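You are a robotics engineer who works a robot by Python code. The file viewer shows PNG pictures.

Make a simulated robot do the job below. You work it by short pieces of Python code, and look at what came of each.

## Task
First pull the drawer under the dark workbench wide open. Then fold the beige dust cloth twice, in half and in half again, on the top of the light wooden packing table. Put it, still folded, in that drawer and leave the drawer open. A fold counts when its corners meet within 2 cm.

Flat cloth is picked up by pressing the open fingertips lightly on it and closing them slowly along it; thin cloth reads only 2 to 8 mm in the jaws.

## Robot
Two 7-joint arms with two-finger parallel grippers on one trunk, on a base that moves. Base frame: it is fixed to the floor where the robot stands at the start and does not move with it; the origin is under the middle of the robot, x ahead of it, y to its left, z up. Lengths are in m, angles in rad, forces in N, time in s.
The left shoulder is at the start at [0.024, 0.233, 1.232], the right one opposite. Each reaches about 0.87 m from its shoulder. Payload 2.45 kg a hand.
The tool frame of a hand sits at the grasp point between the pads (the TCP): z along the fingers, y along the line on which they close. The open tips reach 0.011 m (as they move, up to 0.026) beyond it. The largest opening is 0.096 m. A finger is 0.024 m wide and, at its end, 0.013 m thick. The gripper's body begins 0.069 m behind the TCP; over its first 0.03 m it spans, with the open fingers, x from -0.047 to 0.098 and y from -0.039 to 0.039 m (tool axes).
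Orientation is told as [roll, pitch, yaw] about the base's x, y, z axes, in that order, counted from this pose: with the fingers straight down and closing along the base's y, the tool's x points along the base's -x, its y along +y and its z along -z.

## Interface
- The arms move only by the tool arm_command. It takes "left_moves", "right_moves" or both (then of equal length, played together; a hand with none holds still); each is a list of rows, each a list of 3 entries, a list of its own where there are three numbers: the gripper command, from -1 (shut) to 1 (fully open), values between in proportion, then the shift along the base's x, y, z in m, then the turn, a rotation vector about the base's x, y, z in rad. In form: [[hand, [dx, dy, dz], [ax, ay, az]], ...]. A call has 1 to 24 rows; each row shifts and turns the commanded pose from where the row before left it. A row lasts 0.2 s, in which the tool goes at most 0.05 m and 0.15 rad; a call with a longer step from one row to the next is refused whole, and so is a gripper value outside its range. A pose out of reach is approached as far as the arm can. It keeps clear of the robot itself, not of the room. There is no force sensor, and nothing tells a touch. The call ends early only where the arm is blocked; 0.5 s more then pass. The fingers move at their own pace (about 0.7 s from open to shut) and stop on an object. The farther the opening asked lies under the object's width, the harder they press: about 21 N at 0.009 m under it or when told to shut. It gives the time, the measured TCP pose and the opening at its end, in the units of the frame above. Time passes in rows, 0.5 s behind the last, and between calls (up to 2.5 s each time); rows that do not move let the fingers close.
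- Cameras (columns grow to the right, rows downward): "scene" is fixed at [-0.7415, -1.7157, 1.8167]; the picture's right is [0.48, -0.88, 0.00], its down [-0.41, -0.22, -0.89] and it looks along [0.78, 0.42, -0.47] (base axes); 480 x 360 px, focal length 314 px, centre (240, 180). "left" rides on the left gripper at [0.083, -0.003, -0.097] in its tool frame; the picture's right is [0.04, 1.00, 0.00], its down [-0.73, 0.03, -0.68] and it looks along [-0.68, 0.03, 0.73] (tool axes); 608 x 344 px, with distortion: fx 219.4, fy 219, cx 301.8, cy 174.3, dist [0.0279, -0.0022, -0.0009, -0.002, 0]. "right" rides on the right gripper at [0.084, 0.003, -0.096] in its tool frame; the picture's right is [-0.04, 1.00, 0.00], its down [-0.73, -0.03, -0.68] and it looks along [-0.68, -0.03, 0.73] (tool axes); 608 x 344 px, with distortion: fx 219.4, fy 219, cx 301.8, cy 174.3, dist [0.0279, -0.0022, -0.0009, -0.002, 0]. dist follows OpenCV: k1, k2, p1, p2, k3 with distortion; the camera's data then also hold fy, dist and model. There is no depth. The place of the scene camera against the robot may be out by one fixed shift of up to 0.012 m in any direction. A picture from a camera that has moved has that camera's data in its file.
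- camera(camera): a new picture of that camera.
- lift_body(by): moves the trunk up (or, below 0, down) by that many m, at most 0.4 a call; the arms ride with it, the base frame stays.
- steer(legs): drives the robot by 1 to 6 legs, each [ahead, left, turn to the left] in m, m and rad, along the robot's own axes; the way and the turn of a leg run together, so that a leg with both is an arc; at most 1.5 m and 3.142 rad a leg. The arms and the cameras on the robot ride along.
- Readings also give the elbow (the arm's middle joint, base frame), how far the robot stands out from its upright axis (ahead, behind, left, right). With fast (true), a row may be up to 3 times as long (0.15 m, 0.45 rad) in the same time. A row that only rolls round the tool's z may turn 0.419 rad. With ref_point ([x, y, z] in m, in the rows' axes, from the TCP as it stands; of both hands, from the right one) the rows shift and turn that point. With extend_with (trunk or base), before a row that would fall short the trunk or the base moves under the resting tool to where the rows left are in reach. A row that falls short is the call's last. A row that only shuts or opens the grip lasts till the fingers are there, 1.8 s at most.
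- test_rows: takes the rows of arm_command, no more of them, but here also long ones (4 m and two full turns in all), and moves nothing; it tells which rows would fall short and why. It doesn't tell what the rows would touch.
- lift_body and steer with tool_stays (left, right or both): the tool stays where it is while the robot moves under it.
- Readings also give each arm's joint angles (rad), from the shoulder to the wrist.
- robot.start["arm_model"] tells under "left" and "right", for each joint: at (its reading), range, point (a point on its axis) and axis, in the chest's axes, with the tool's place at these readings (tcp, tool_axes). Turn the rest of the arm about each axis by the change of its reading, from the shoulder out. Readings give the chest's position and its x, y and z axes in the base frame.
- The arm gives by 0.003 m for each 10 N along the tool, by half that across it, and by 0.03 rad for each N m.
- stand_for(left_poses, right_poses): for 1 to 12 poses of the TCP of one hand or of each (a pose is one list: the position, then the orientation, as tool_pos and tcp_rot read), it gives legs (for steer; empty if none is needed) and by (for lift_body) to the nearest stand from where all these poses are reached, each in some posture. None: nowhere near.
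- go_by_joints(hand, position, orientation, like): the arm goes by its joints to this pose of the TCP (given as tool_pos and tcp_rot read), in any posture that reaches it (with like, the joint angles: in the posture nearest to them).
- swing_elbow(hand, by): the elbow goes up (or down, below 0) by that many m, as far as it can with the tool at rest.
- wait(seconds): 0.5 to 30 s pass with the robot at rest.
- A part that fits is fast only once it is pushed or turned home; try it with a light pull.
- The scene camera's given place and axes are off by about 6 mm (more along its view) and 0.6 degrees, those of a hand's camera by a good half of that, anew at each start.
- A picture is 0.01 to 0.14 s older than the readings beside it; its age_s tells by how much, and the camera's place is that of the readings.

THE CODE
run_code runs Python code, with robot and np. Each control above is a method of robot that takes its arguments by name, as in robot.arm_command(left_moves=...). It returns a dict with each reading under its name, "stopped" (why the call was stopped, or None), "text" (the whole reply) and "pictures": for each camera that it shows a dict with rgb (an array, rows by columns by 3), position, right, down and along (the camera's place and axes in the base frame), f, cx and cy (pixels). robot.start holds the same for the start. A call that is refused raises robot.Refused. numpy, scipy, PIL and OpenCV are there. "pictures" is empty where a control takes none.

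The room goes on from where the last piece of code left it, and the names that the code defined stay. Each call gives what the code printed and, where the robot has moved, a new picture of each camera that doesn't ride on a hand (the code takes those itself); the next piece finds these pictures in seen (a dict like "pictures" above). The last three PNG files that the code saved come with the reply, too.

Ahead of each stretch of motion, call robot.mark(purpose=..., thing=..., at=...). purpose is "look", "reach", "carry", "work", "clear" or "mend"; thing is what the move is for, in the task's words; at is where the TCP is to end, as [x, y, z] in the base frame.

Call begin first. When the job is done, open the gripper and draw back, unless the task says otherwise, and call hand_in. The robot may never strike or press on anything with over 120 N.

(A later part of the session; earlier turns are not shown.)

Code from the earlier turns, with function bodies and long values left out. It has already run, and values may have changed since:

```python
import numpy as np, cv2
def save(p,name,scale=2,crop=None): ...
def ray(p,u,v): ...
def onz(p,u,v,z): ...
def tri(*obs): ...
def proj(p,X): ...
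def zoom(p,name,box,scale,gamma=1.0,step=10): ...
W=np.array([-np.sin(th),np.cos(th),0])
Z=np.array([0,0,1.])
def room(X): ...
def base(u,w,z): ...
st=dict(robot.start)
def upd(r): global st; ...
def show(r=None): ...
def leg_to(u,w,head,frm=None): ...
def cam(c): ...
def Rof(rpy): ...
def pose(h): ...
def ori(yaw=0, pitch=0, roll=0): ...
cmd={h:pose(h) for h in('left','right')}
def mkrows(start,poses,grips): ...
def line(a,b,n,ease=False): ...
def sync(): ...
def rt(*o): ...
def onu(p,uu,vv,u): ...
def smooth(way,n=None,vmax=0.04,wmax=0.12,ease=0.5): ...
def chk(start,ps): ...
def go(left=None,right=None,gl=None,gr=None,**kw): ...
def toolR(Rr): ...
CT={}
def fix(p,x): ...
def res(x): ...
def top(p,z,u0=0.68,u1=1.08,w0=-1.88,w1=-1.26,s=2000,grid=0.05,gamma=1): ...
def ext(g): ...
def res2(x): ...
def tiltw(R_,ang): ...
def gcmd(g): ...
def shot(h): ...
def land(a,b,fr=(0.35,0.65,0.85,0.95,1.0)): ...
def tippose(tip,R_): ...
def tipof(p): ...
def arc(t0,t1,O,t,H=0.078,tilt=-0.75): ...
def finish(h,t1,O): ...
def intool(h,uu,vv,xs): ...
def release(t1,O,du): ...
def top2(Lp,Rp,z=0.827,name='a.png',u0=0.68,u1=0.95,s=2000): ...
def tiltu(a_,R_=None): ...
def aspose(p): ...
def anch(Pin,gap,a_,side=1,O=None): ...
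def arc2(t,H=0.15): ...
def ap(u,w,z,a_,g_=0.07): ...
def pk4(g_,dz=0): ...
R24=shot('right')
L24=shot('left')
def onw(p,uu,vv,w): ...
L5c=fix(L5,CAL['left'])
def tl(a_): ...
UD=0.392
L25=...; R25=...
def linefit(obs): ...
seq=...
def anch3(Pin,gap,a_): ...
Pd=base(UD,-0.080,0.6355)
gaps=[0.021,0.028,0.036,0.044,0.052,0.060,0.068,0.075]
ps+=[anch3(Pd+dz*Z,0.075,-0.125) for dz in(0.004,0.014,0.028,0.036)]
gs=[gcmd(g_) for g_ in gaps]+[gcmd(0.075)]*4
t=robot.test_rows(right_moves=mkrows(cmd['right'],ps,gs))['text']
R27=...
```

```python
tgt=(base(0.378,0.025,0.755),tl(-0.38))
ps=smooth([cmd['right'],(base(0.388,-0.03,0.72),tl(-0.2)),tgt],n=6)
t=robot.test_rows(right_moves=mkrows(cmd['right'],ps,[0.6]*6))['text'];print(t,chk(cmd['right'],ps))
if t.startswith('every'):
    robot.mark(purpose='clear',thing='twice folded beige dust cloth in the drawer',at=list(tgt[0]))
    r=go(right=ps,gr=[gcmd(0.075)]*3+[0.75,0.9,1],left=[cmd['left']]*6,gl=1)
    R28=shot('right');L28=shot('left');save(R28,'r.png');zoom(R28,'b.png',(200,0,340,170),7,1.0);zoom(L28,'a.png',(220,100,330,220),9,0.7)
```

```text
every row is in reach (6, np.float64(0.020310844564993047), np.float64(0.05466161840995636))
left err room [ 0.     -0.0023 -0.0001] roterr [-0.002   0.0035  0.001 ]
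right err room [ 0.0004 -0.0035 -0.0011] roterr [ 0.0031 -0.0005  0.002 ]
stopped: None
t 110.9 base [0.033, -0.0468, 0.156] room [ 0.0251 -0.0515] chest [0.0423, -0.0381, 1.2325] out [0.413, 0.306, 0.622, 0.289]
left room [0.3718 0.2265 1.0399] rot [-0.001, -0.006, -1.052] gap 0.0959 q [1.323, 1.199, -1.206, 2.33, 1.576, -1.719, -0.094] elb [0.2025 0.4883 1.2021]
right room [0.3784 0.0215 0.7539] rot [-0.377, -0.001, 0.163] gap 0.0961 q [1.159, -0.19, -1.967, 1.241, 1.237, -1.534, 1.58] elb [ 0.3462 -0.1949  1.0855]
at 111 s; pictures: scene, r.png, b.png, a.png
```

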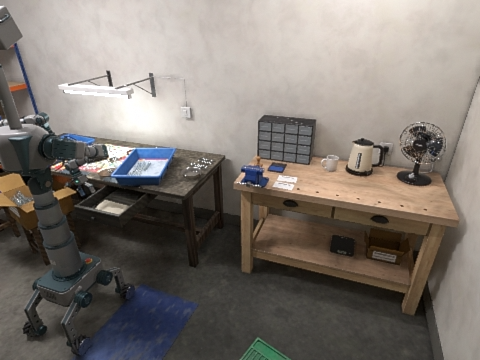

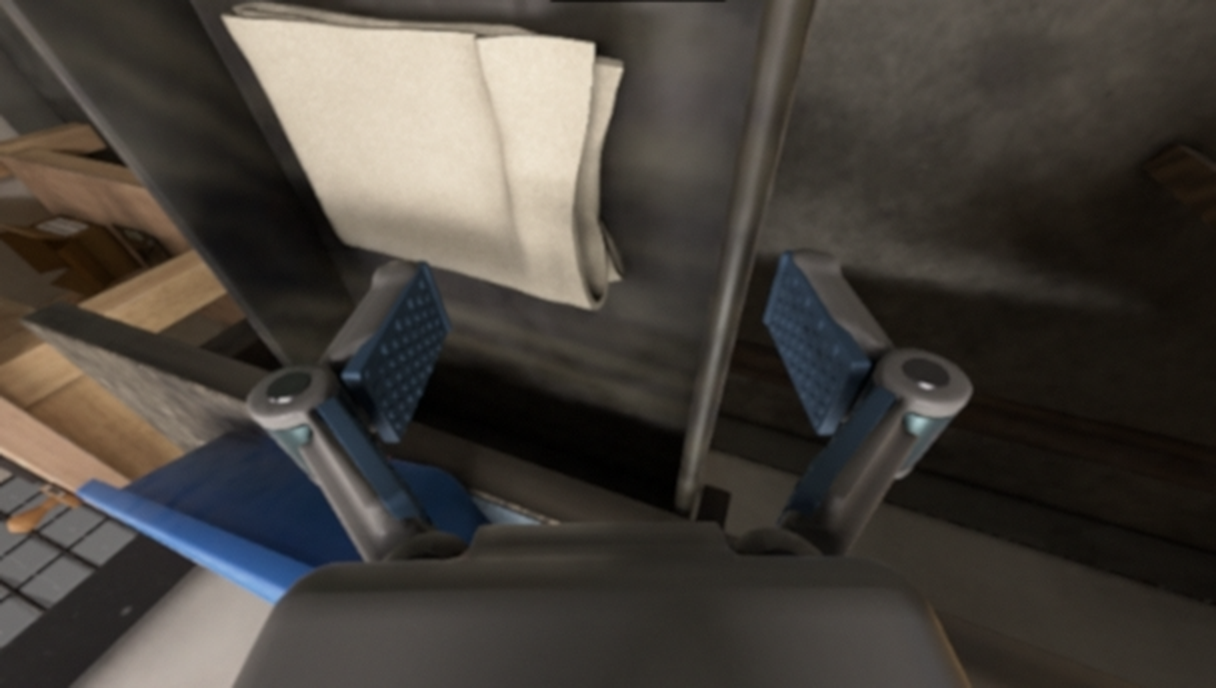

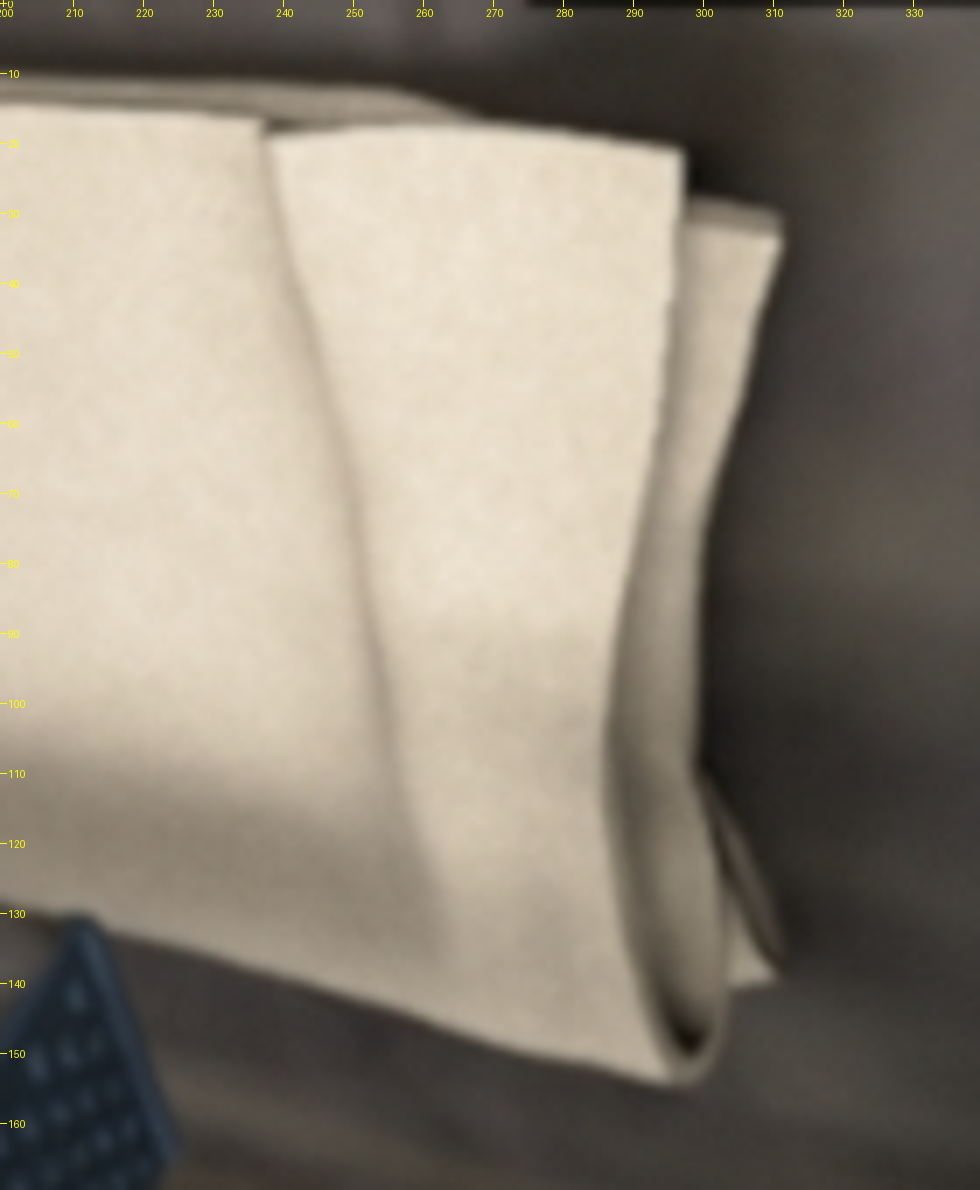

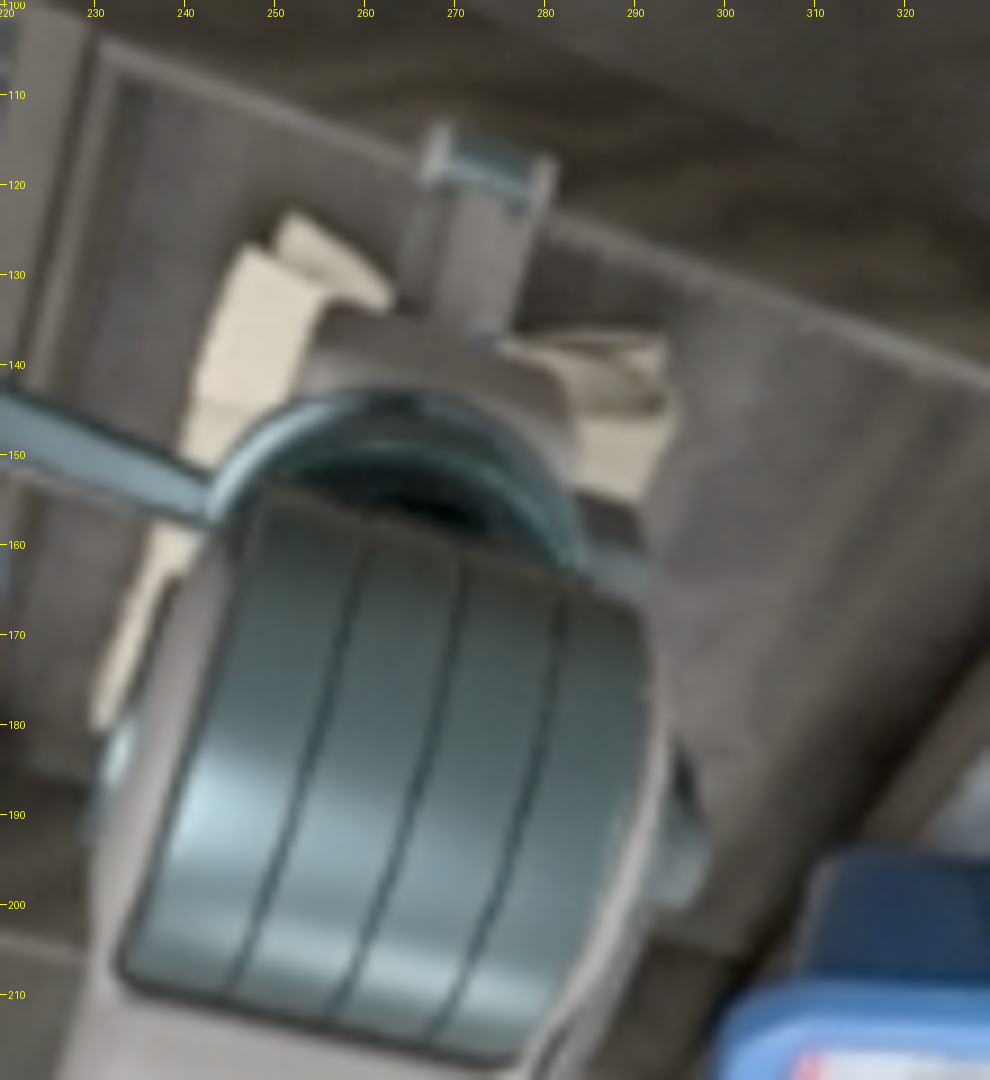

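```python
print('4',rt((R27,344.5,15.5),(R28,297,21.3)),rt((R27,344.5,15.5),(R28,297,21.3),(L28,247,126.7)))
print('3',rt((R27,358,35),(R28,311,33.5)),rt((R27,358,35),(R28,311,33.5),(L28,252,123.5)))
print('upper crease end',rt((R27,324.5,200),(R28,297,154)),rt((R27,324.5,200),(R28,297,154),(L28,294,146)))
print('lower crease end',rt((R27,336,175),(R28,310.5,139)),rt((R27,336,175),(R28,310.5,139),(L28,293,138)))
print('valley front',rt((R27,236,15),(R28,237,18)))
print('closed end back',rt((R27,117,174),(R28,173,121)),'closed end front',room(onz(R28,112,9,0.635)))
for q in[(230,11),(250,12),(258,13),(268,17)]: print('lower front edge',room(onz(R28,*q,0.626)))
for q in[(311,136),(305,120),(299,109)]: print('lower open edge',room(onz(R28,*q,0.624)))
top(R28,0.635,u0=0.29,u1=0.52,w0=-0.31,w1=0.05,s=3500,grid=0.02).save('a.png')
zoom(R28,'b.png',(230,0,340,170),7,0.4);zoom(L28,'l.png',(230,110,310,160),14,0.5)
```

```text
4 (array([ 0.336 , -0.0243,  0.64  ]), [0.001, 0.001]) (array([ 0.3336, -0.0232,  0.6455]), [0.0028, 0.0013, 0.0031])
3 (array([ 0.3458, -0.0159,  0.6309]), [0.0012, 0.0012]) (array([ 0.343 , -0.015 ,  0.6368]), [0.0031, 0.0013, 0.0032])
upper crease end (array([ 0.4634, -0.0279,  0.6503]), [0.0014, 0.0014]) (array([ 0.461 , -0.0274,  0.6524]), [0.0016, 0.0014, 0.0004])
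lower crease end (array([ 0.4555, -0.0193,  0.6266]), [0.0012, 0.0012]) (array([ 0.454 , -0.0192,  0.6285]), [0.0011, 0.0015, 0.0004])
valley front (array([ 0.3349, -0.0785,  0.6427]), [0.0009, 0.0009])
closed end back (array([ 0.4632, -0.2316,  0.6378]), [0.0018, 0.0018]) closed end front [ 0.3335 -0.2393  0.635 ]
lower front edge [ 0.3318 -0.0965  0.626 ]
lower front edge [ 0.332  -0.0754  0.626 ]
lower front edge [ 0.3325 -0.0673  0.626 ]
lower front edge [ 0.3351 -0.0578  0.626 ]
lower open edge [ 0.4515 -0.0189  0.624 ]
lower open edge [ 0.4312 -0.0261  0.624 ]
lower open edge [ 0.4187 -0.0331  0.624 ]
at 111 s; pictures: a.png, b.png, l.png
```

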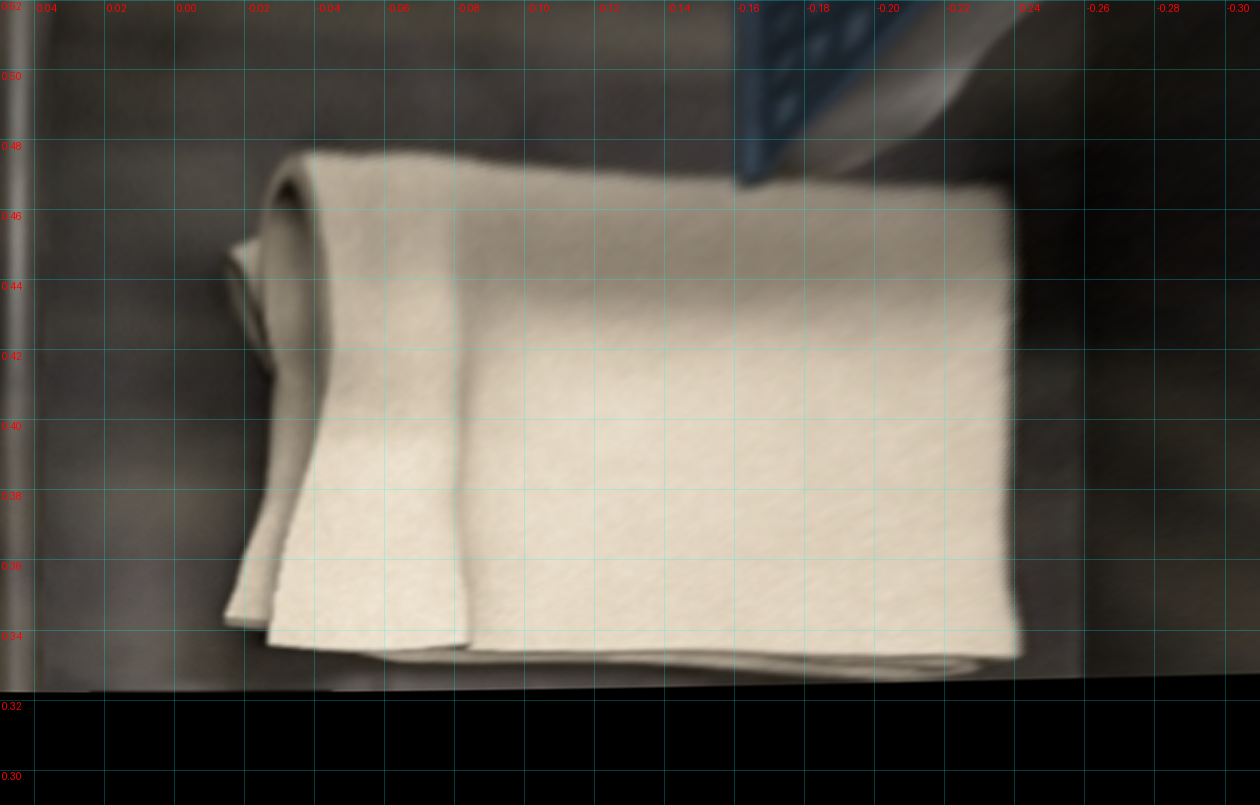

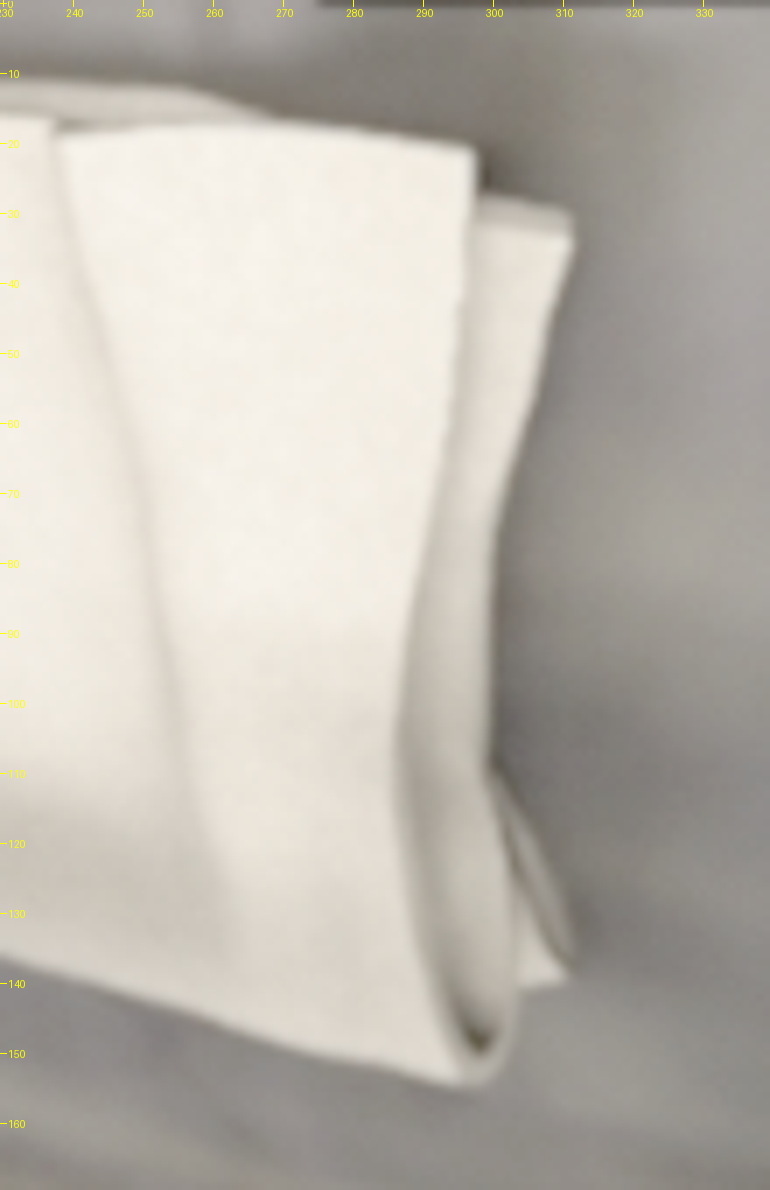

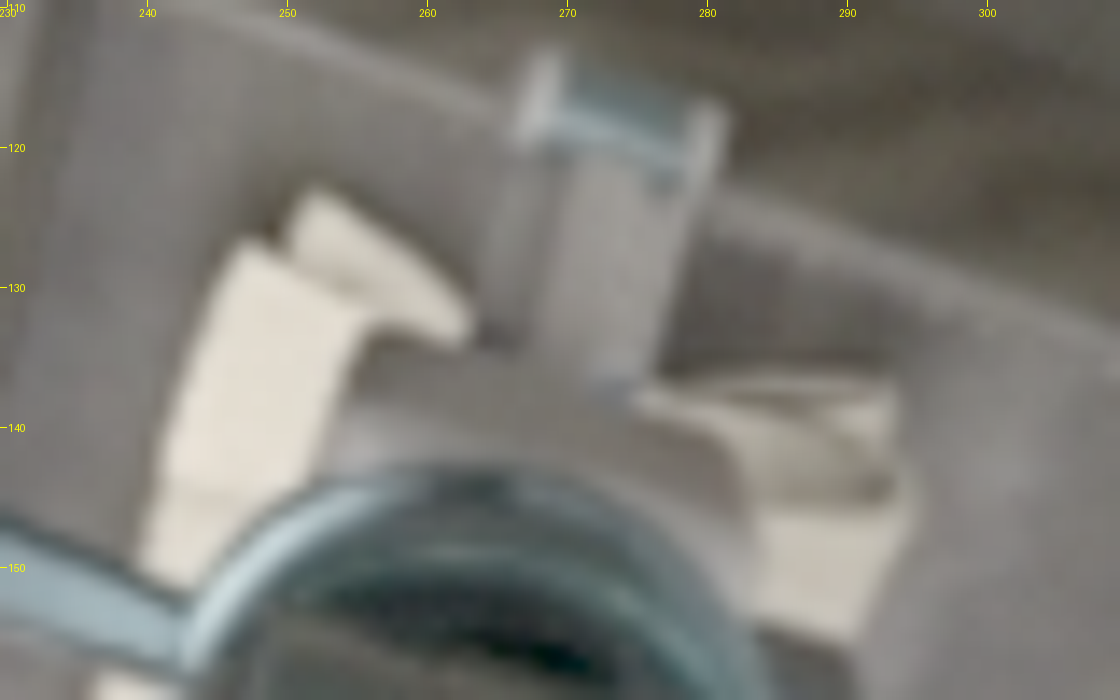

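```python
def anchR(Pin,gap,a_):   # inner finger is the left one
    R_=tl(a_);y=R_.apply([0,1.,0]);z=R_.apply([0,0,-1.])
    return (np.asarray(Pin)-gap/2*y-ext(gap)*z,R_)
Pq=base(0.392,-0.189,0.6288)
g0=anchR(Pq,0.056,0.162)
way=[cmd['right'],(base(0.385,-0.09,0.745),tl(-0.12)),(g0[0]+0.045*Z+0.004*W,tl(0.14)),g0]
ps=smooth(way,n=13,ease=0.7)
gs=list(np.linspace(0.9,gcmd(0.056),7))+[gcmd(0.056)]*6
t=robot.test_rows(right_moves=mkrows(cmd['right'],ps,gs))['text'];print(t,chk(cmd['right'],ps))
if t.startswith('every'):
    robot.mark(purpose='mend',thing='straighten the folded beige dust cloth in the drawer',at=list(g0[0]))
    r=go(right=ps,gr=gs)
    R29=shot('right');L29=shot('left');save(R29,'r.png');zoom(L29,'a.png',(220,100,330,220),9,0.7)
```

```text
every row is in reach (13, np.float64(0.0368538625766463), np.float64(0.07060155371172049))
right err room [-0.0004 -0.0006  0.0023] roterr [ 0.0044 -0.0023  0.    ]
stopped: None
t 114.0 base [0.0331, -0.0467, 0.156] room [ 0.0252 -0.0514] chest [0.0418, -0.0415, 1.2342] out [0.414, 0.307, 0.62, 0.49]
left room [0.3709 0.2277 1.0411] rot [-0.001, -0.006, -1.055] gap 0.0959 q [1.314, 1.208, -1.21, 2.327, 1.569, -1.709, -0.108] elb [0.199  0.489  1.2045]
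right room [ 0.3916 -0.221   0.6497] rot [0.166, -0.003, 0.161] gap 0.0575 q [1.056, 0.635, -2.037, 1.573, 1.072, -0.693, 1.206] elb [ 0.2925 -0.4707  1.0755]
at 114 s; pictures: scene, r.png, a.png
```

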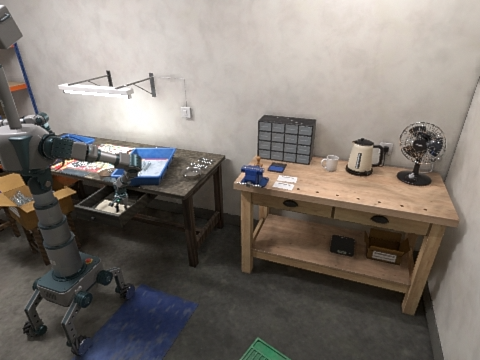

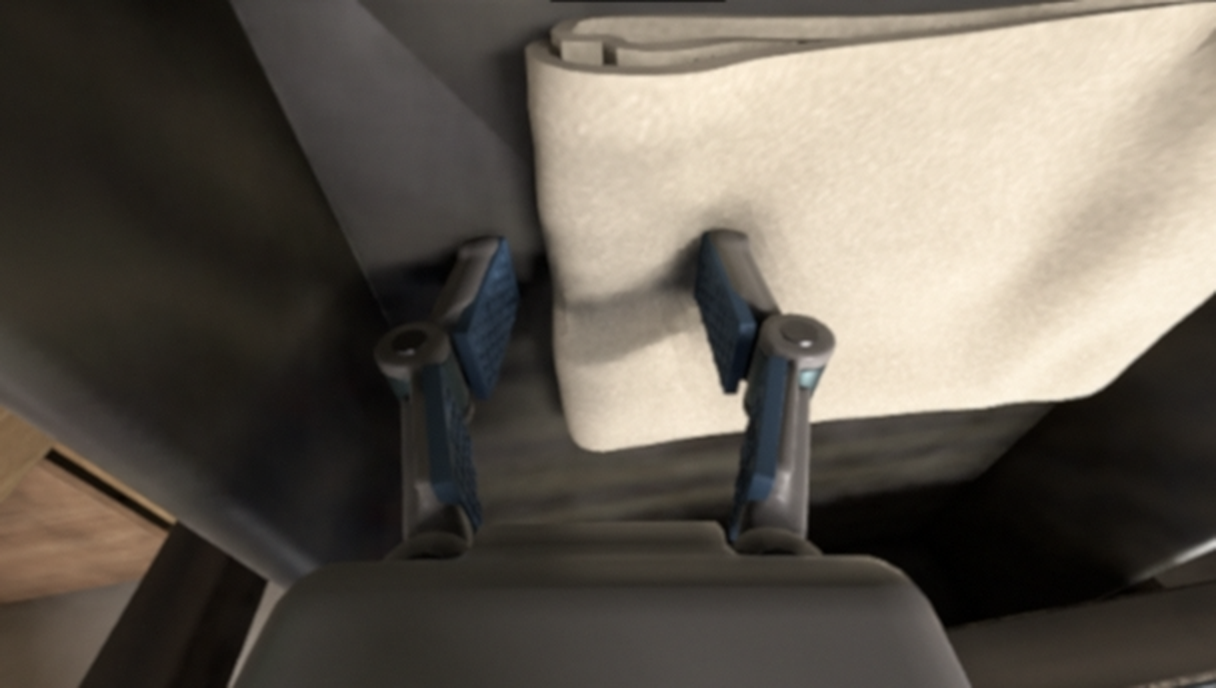

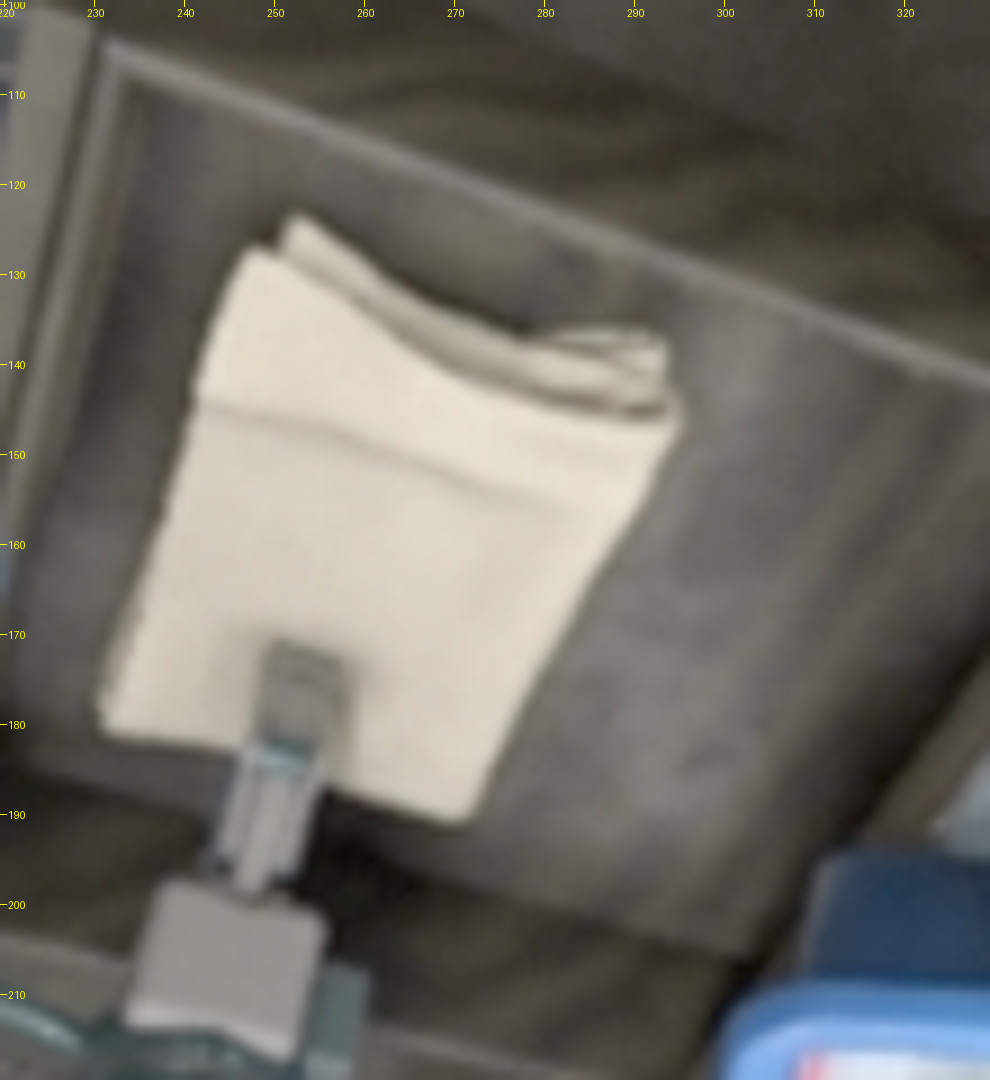

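```python
gaps=[0.052,0.047,0.042,0.037,0.032,0.027,0.022,0.017]
ps=[anchR(Pq,g_,min(0.30,np.arcsin(0.0105/(g_+0.009)))) for g_ in gaps]
ps.append((ps[-1][0]+0.0005*Z,ps[-1][1]))
r=go(right=ps,gr=[gcmd(g_) for g_ in gaps]+[-1])
R30=shot('right');save(R30,'b.png')
gq=st['right_finger_gap']
if gq>0.006:
    ps=[anchR(Pq-dw*W+dz*Z,gq,a_) for dw,dz,a_ in[(0.002,0.004,0.27),(0.007,0.006,0.21),(0.014,0.007,0.13),(0.021,0.007,0.05),(0.027,0.007,-0.01),(0.031,0.007,-0.05),(0.032,0.007,-0.06)]]
    r=go(right=ps,gr=-1)
R31=shot('right');L31=shot('left');save(R31,'r.png');zoom(L31,'a.png',(220,100,330,220),9,0.7)
```

```text
right err room [ 0.0001 -0.0012  0.0016] roterr [ 0.0076 -0.0028  0.    ]
stopped: None
t 116.3 base [0.033, -0.0467, 0.156] room [ 0.0251 -0.0514] chest [0.0422, -0.0415, 1.2341] out [0.419, 0.307, 0.62, 0.497]
left room [0.3713 0.2274 1.0404] rot [-0.002, -0.005, -1.052] gap 0.0959 q [1.314, 1.208, -1.21, 2.325, 1.569, -1.709, -0.108] elb [0.199  0.489  1.2045]
right room [ 0.3921 -0.206   0.6535] rot [0.307, -0.004, 0.161] gap 0.0155 q [1.03, 0.663, -2.005, 1.559, 1.183, -0.564, 1.07] elb [ 0.2842 -0.4751  1.0729]
right err room [ 0.0003 -0.0018  0.0006] roterr [ 0.0025 -0.0026  0.    ]
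stopped: None
t 118.0 base [0.033, -0.0468, 0.156] room [ 0.0251 -0.0515] chest [0.0423, -0.0414, 1.2339] out [0.412, 0.307, 0.62, 0.468]
left room [0.3714 0.2273 1.0405] rot [-0.001, -0.005, -1.055] gap 0.0959 q [1.318, 1.208, -1.208, 2.328, 1.571, -1.712, -0.106] elb [0.2021 0.4899 1.2062]
right room [ 0.3923 -0.2289  0.663 ] rot [-0.058, -0.003, 0.161] gap 0.0139 q [1.108, 0.562, -2.07, 1.613, 0.983, -0.948, 1.37] elb [ 0.3112 -0.4482  1.0805]
at 118 s; pictures: scene, b.png, r.png, a.png
```

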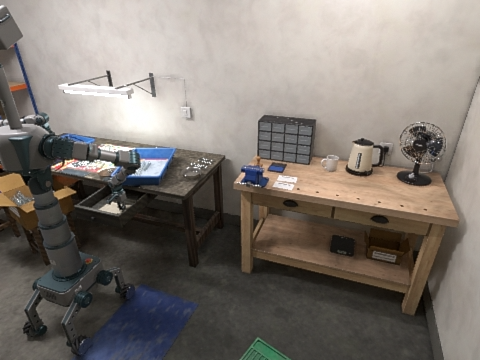

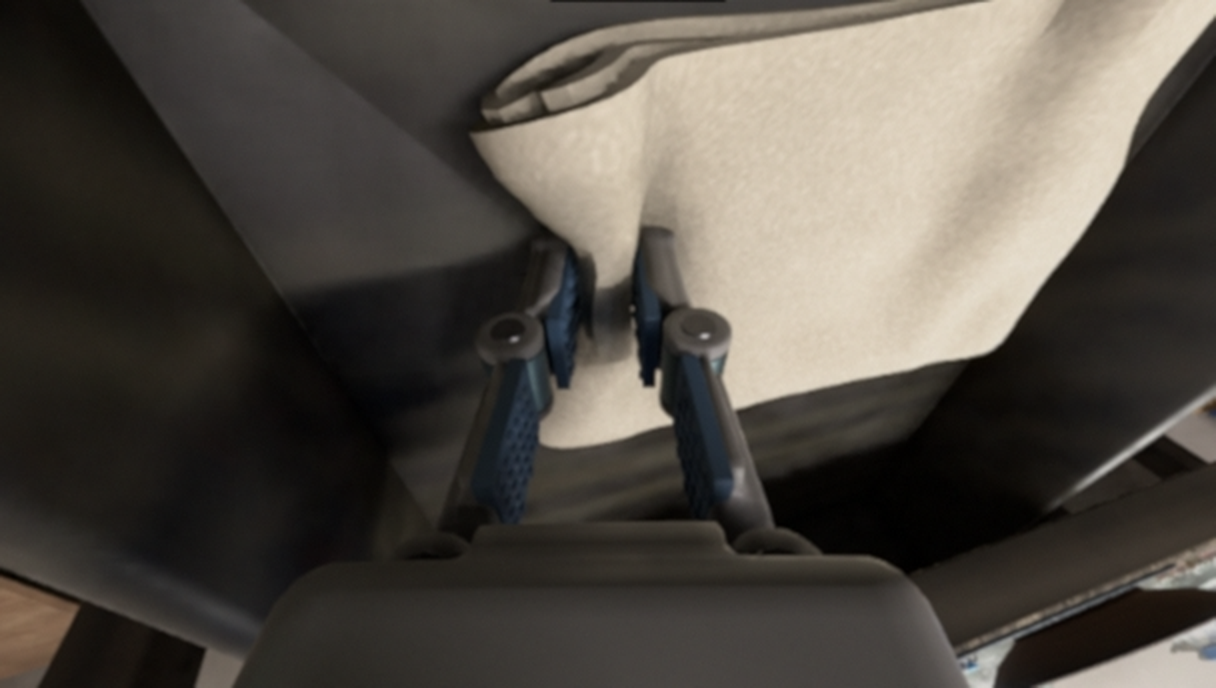

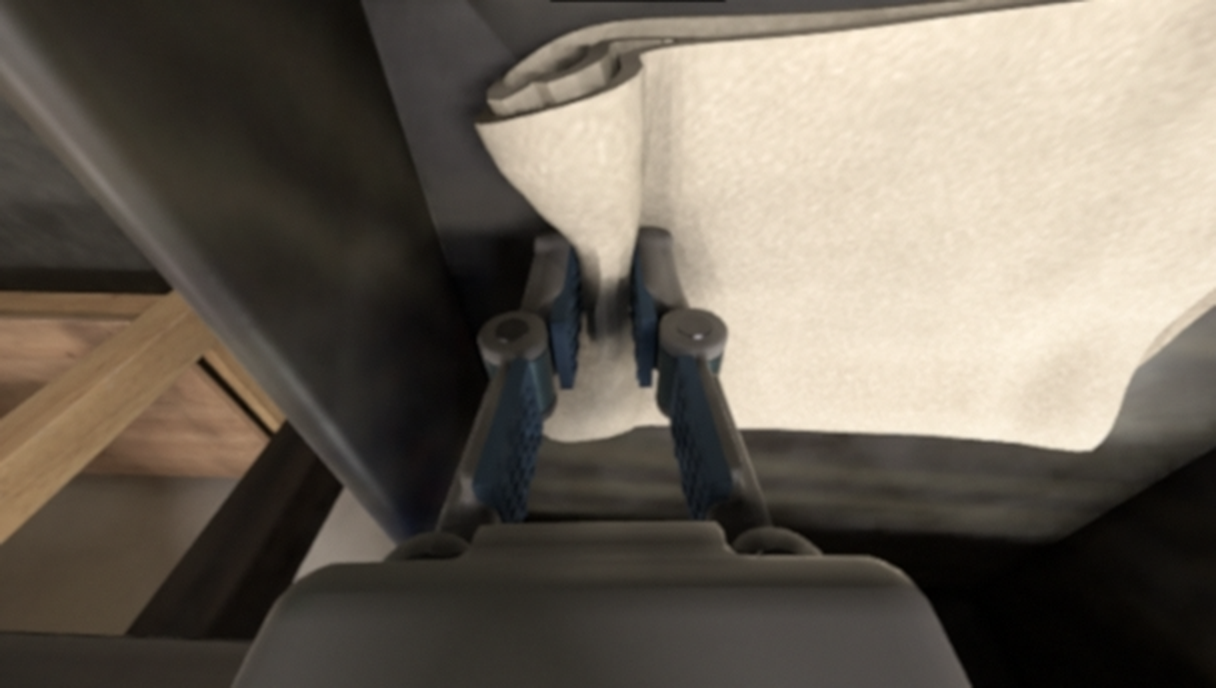

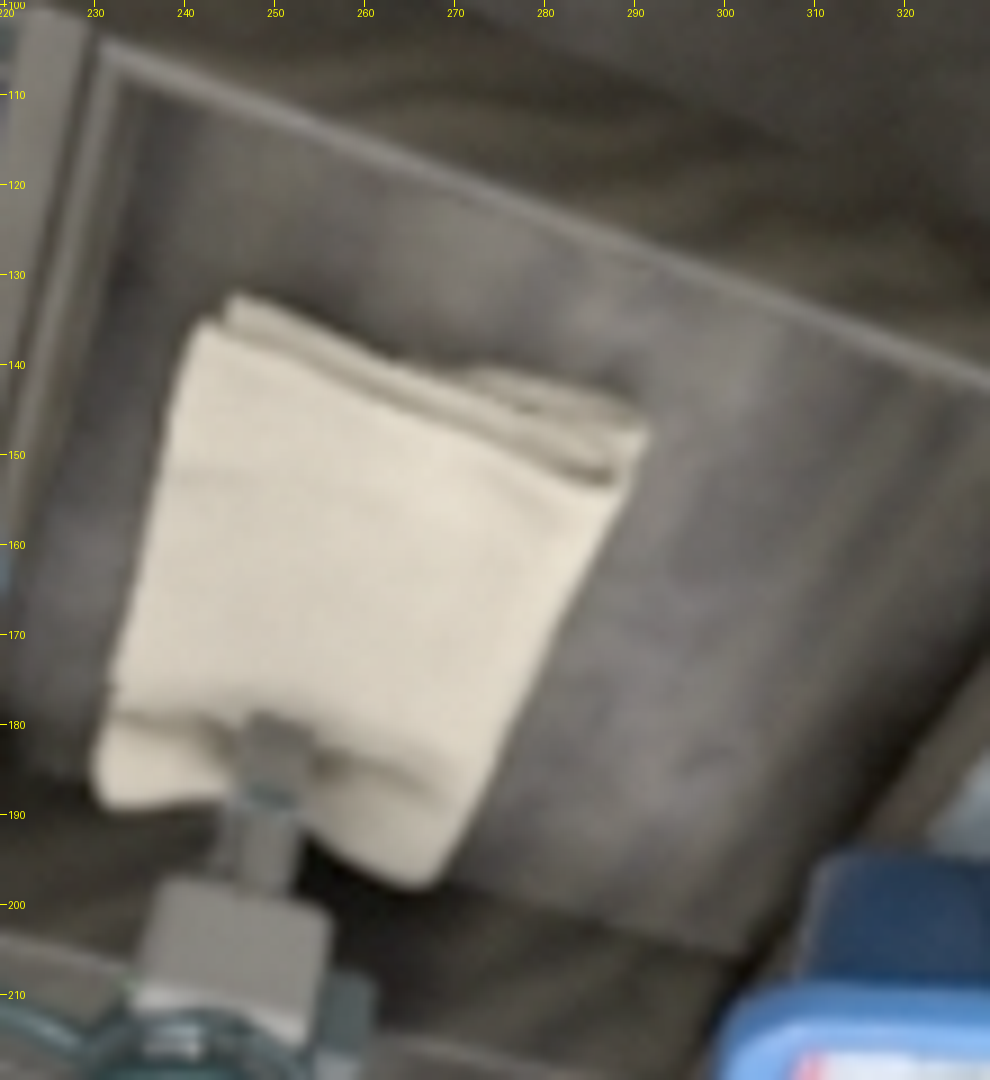

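```python
Pr=Pq-0.032*W+0.007*Z
ps=[anchR(Pr+dz*Z,g_,-0.06) for g_,dz in[(0.022,0.001),(0.031,0.002),(0.04,0.005),(0.04,0.016),(0.04,0.034)]]
tgt=(base(0.338,0.012,0.765),tl(-0.40))
ps+=smooth([ps[-1],(base(0.378,-0.18,0.745),tl(-0.13)),tgt],n=10,ease=0.5)
gs=[gcmd(g_) for g_ in(0.022,0.031,0.04,0.04,0.04,0.04,0.045,0.055,0.07,0.085)]+[1]*5
t=robot.test_rows(right_moves=mkrows(cmd['right'],ps,gs))['text'];print(t,chk(cmd['right'],ps))
if t.startswith('every'):
    robot.mark(purpose='clear',thing='twice folded beige dust cloth in the drawer',at=list(tgt[0]))
    r=go(right=ps,gr=gs)
    R32=shot('right');L32=shot('left');save(R32,'r.png');zoom(R32,'b.png',(220,30,330,190),8,1.0)
    top(R32,0.632,u0=0.29,u1=0.52,w0=-0.31,w1=0.05,s=3500,grid=0.02).save('a.png')
```

```text
every row is in reach (15, np.float64(0.033003387415249066), np.float64(0.045527936859543185))
right err room [0.0001 0.0011 0.0003] roterr [-0.0002  0.001   0.004 ]
stopped: None
t 121.7 base [0.033, -0.0468, 0.156] room [ 0.0251 -0.0515] chest [0.0428, -0.0398, 1.2336] out [0.41, 0.306, 0.621, 0.288]
left room [0.3715 0.2271 1.0407] rot [-0.003, -0.006, -1.052] gap 0.0959 q [1.319, 1.199, -1.21, 2.33, 1.571, -1.717, -0.096] elb [0.2038 0.488  1.2012]
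right room [0.3381 0.0131 0.7653] rot [-0.4, 0.001, 0.165] gap 0.0958 q [1.157, -0.159, -1.976, 1.401, 1.229, -1.59, 1.705] elb [ 0.3509 -0.207   1.0842]
at 122 s; pictures: scene, r.png, b.png, a.png
```

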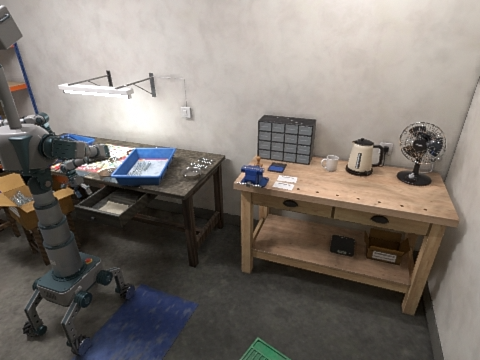

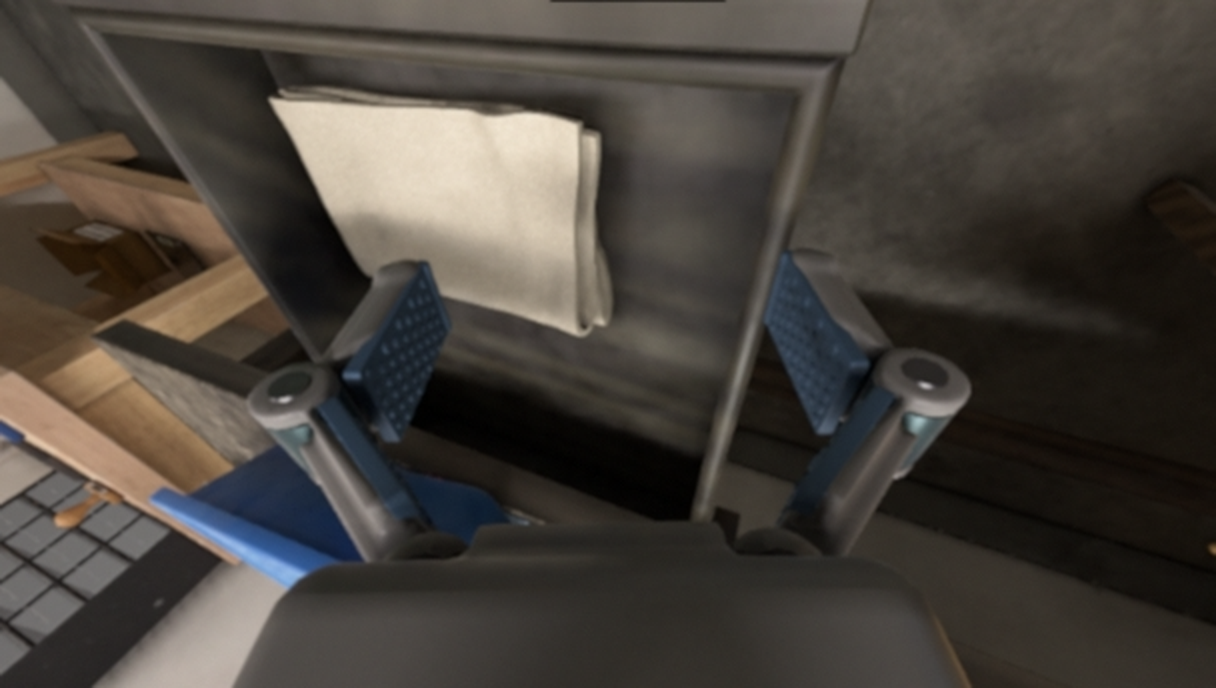

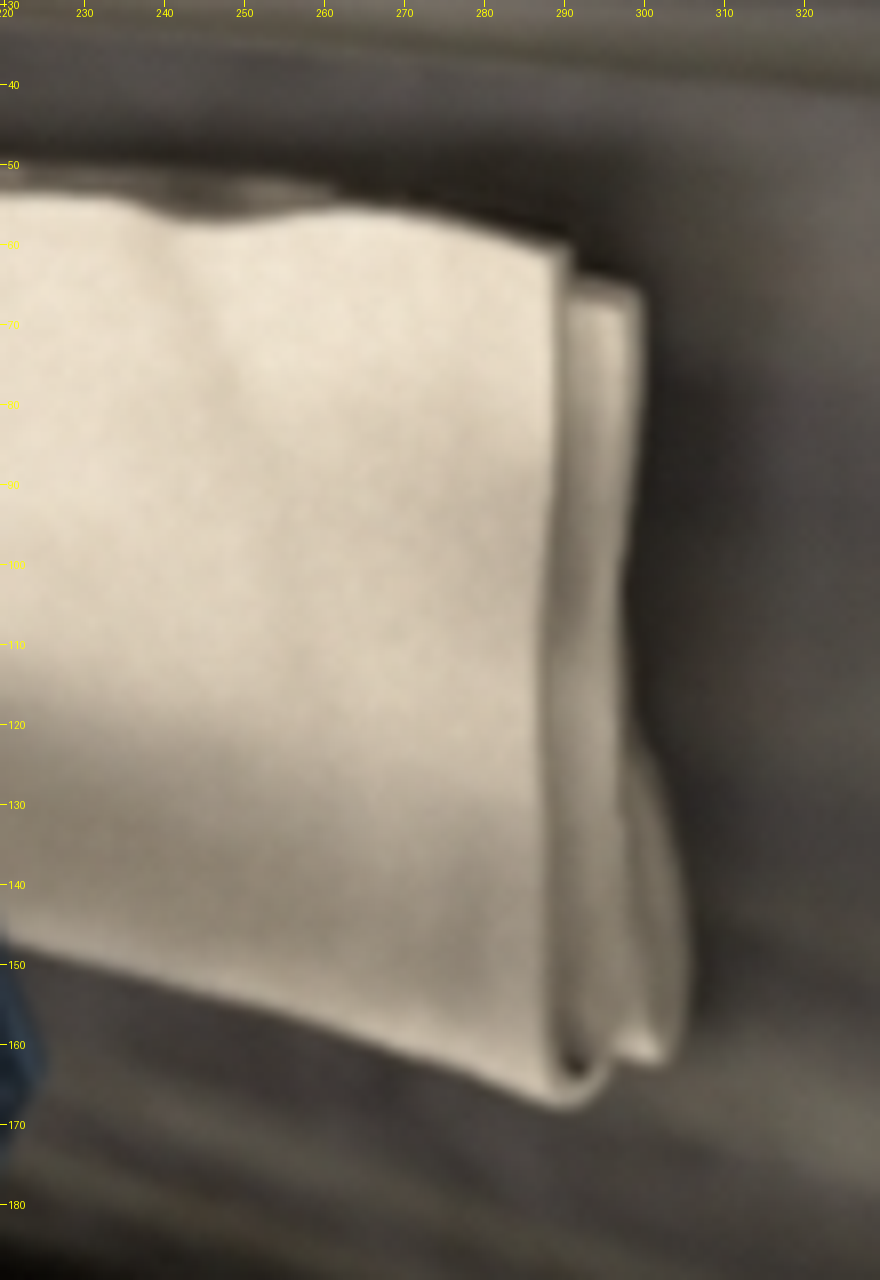

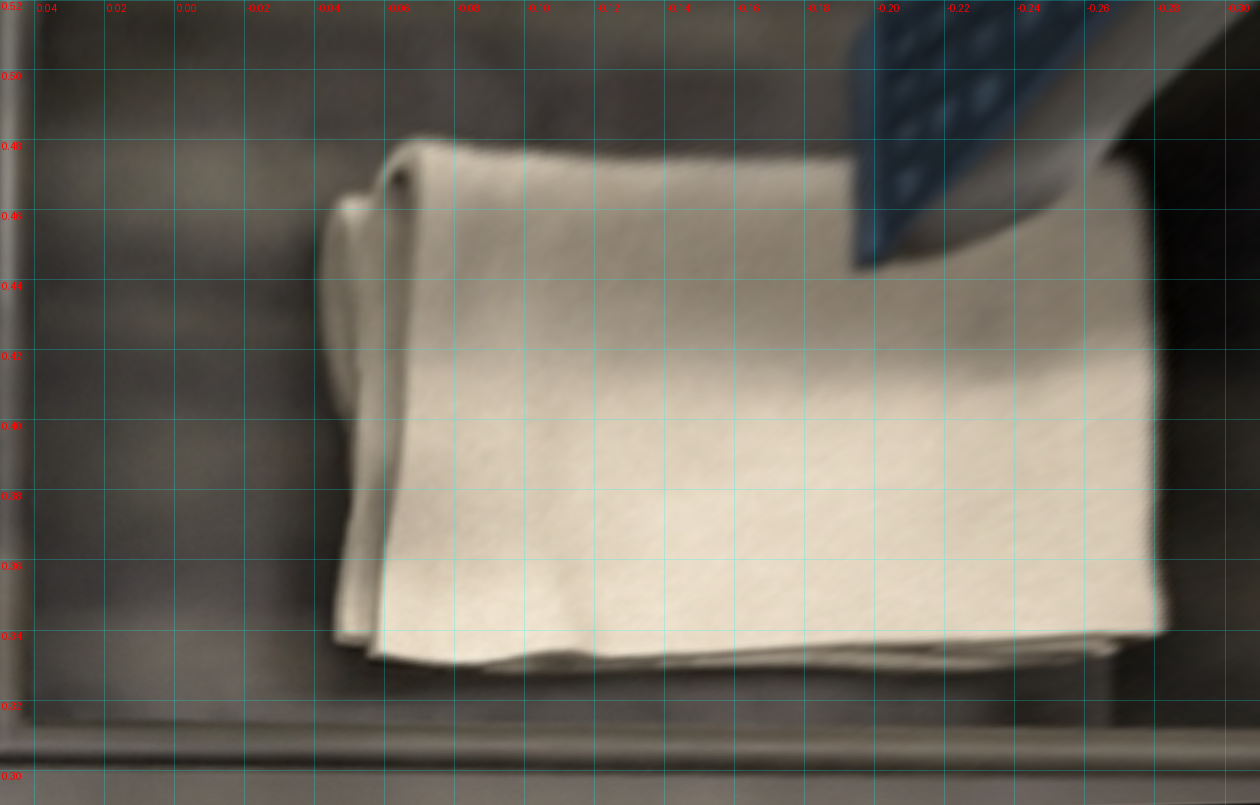

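```python
sync()
yw=-1.19;Rl=ori(yaw=yw,pitch=-0.6)
cpos=base(0.259,0.155,0.786)
tp=cpos-toolR(Rl)@CT['left']['position'];print('left tcp',room(tp))
pr=smooth([cmd['right'],(base(0.338,-0.08,0.83),tl(-0.22)),(base(0.34,-0.29,0.90),tl(0.0))],n=11)
pl=smooth([cmd['left'],(base(0.34,0.16,0.92),ori(yaw=yw,pitch=-0.2)),(tp,Rl)],n=14);pr+=[pr[-1]]*3
t=robot.test_rows(left_moves=mkrows(cmd['left'],pl,[1]*14),right_moves=mkrows(cmd['right'],pr,[1]*14))['text'];print(t,chk(cmd['left'],pl),chk(cmd['right'],pr))
if t.startswith('every'):
    robot.mark(purpose='look',thing='corners of the folded beige dust cloth in the drawer',at=list(tp))
    r=go(left=pl,right=pr,gl=1,gr=1)
    L33=shot('left');R33=shot('right');save(L33,'l.png');save(R33,'r.png')
    c_=proj(L33,base(0.37,-0.055,0.63))[0];print(c_)
    zoom(L33,'a.png',(int(c_[0])-70,int(c_[1])-35,int(c_[0])+90,int(c_[1])+50),8,0.7)
```

```text
left tcp [0.3067 0.0428 0.7533]
every row is in reach (14, np.float64(0.03088242979992086), np.float64(0.056085200900945396)) (14, np.float64(0.037487959868631106), np.float64(0.04990014586572636))
left err room [ 0.0015 -0.0002 -0.003 ] roterr [0.0009 0.0024 0.0039]
right err room [-0.0029 -0.0003  0.0003] roterr [-0.0002 -0.0051 -0.    ]
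stopped: None
t 124.8 base [0.033, -0.0467, 0.156] room [ 0.0251 -0.0514] chest [0.043, -0.0446, 1.2338] out [0.357, 0.308, 0.556, 0.59]
left room [0.3082 0.0425 0.7503] rot [-0.002, -0.598, -1.024] gap 0.0959 q [0.548, 0.915, -1.494, 2.119, 0.49, -0.707, 0.211] elb [0.1713 0.4309 1.0328]
right room [ 0.3371 -0.2903  0.9003] rot [-0.001, -0.005, 0.161] gap 0.0958 q [1.463, 1.1, -1.901, 2.356, 1.201, -1.3, 1.312] elb [ 0.2275 -0.5808  1.2016]
[314.45    93.3046]
at 125 s; pictures: scene, l.png, r.png, a.png
```

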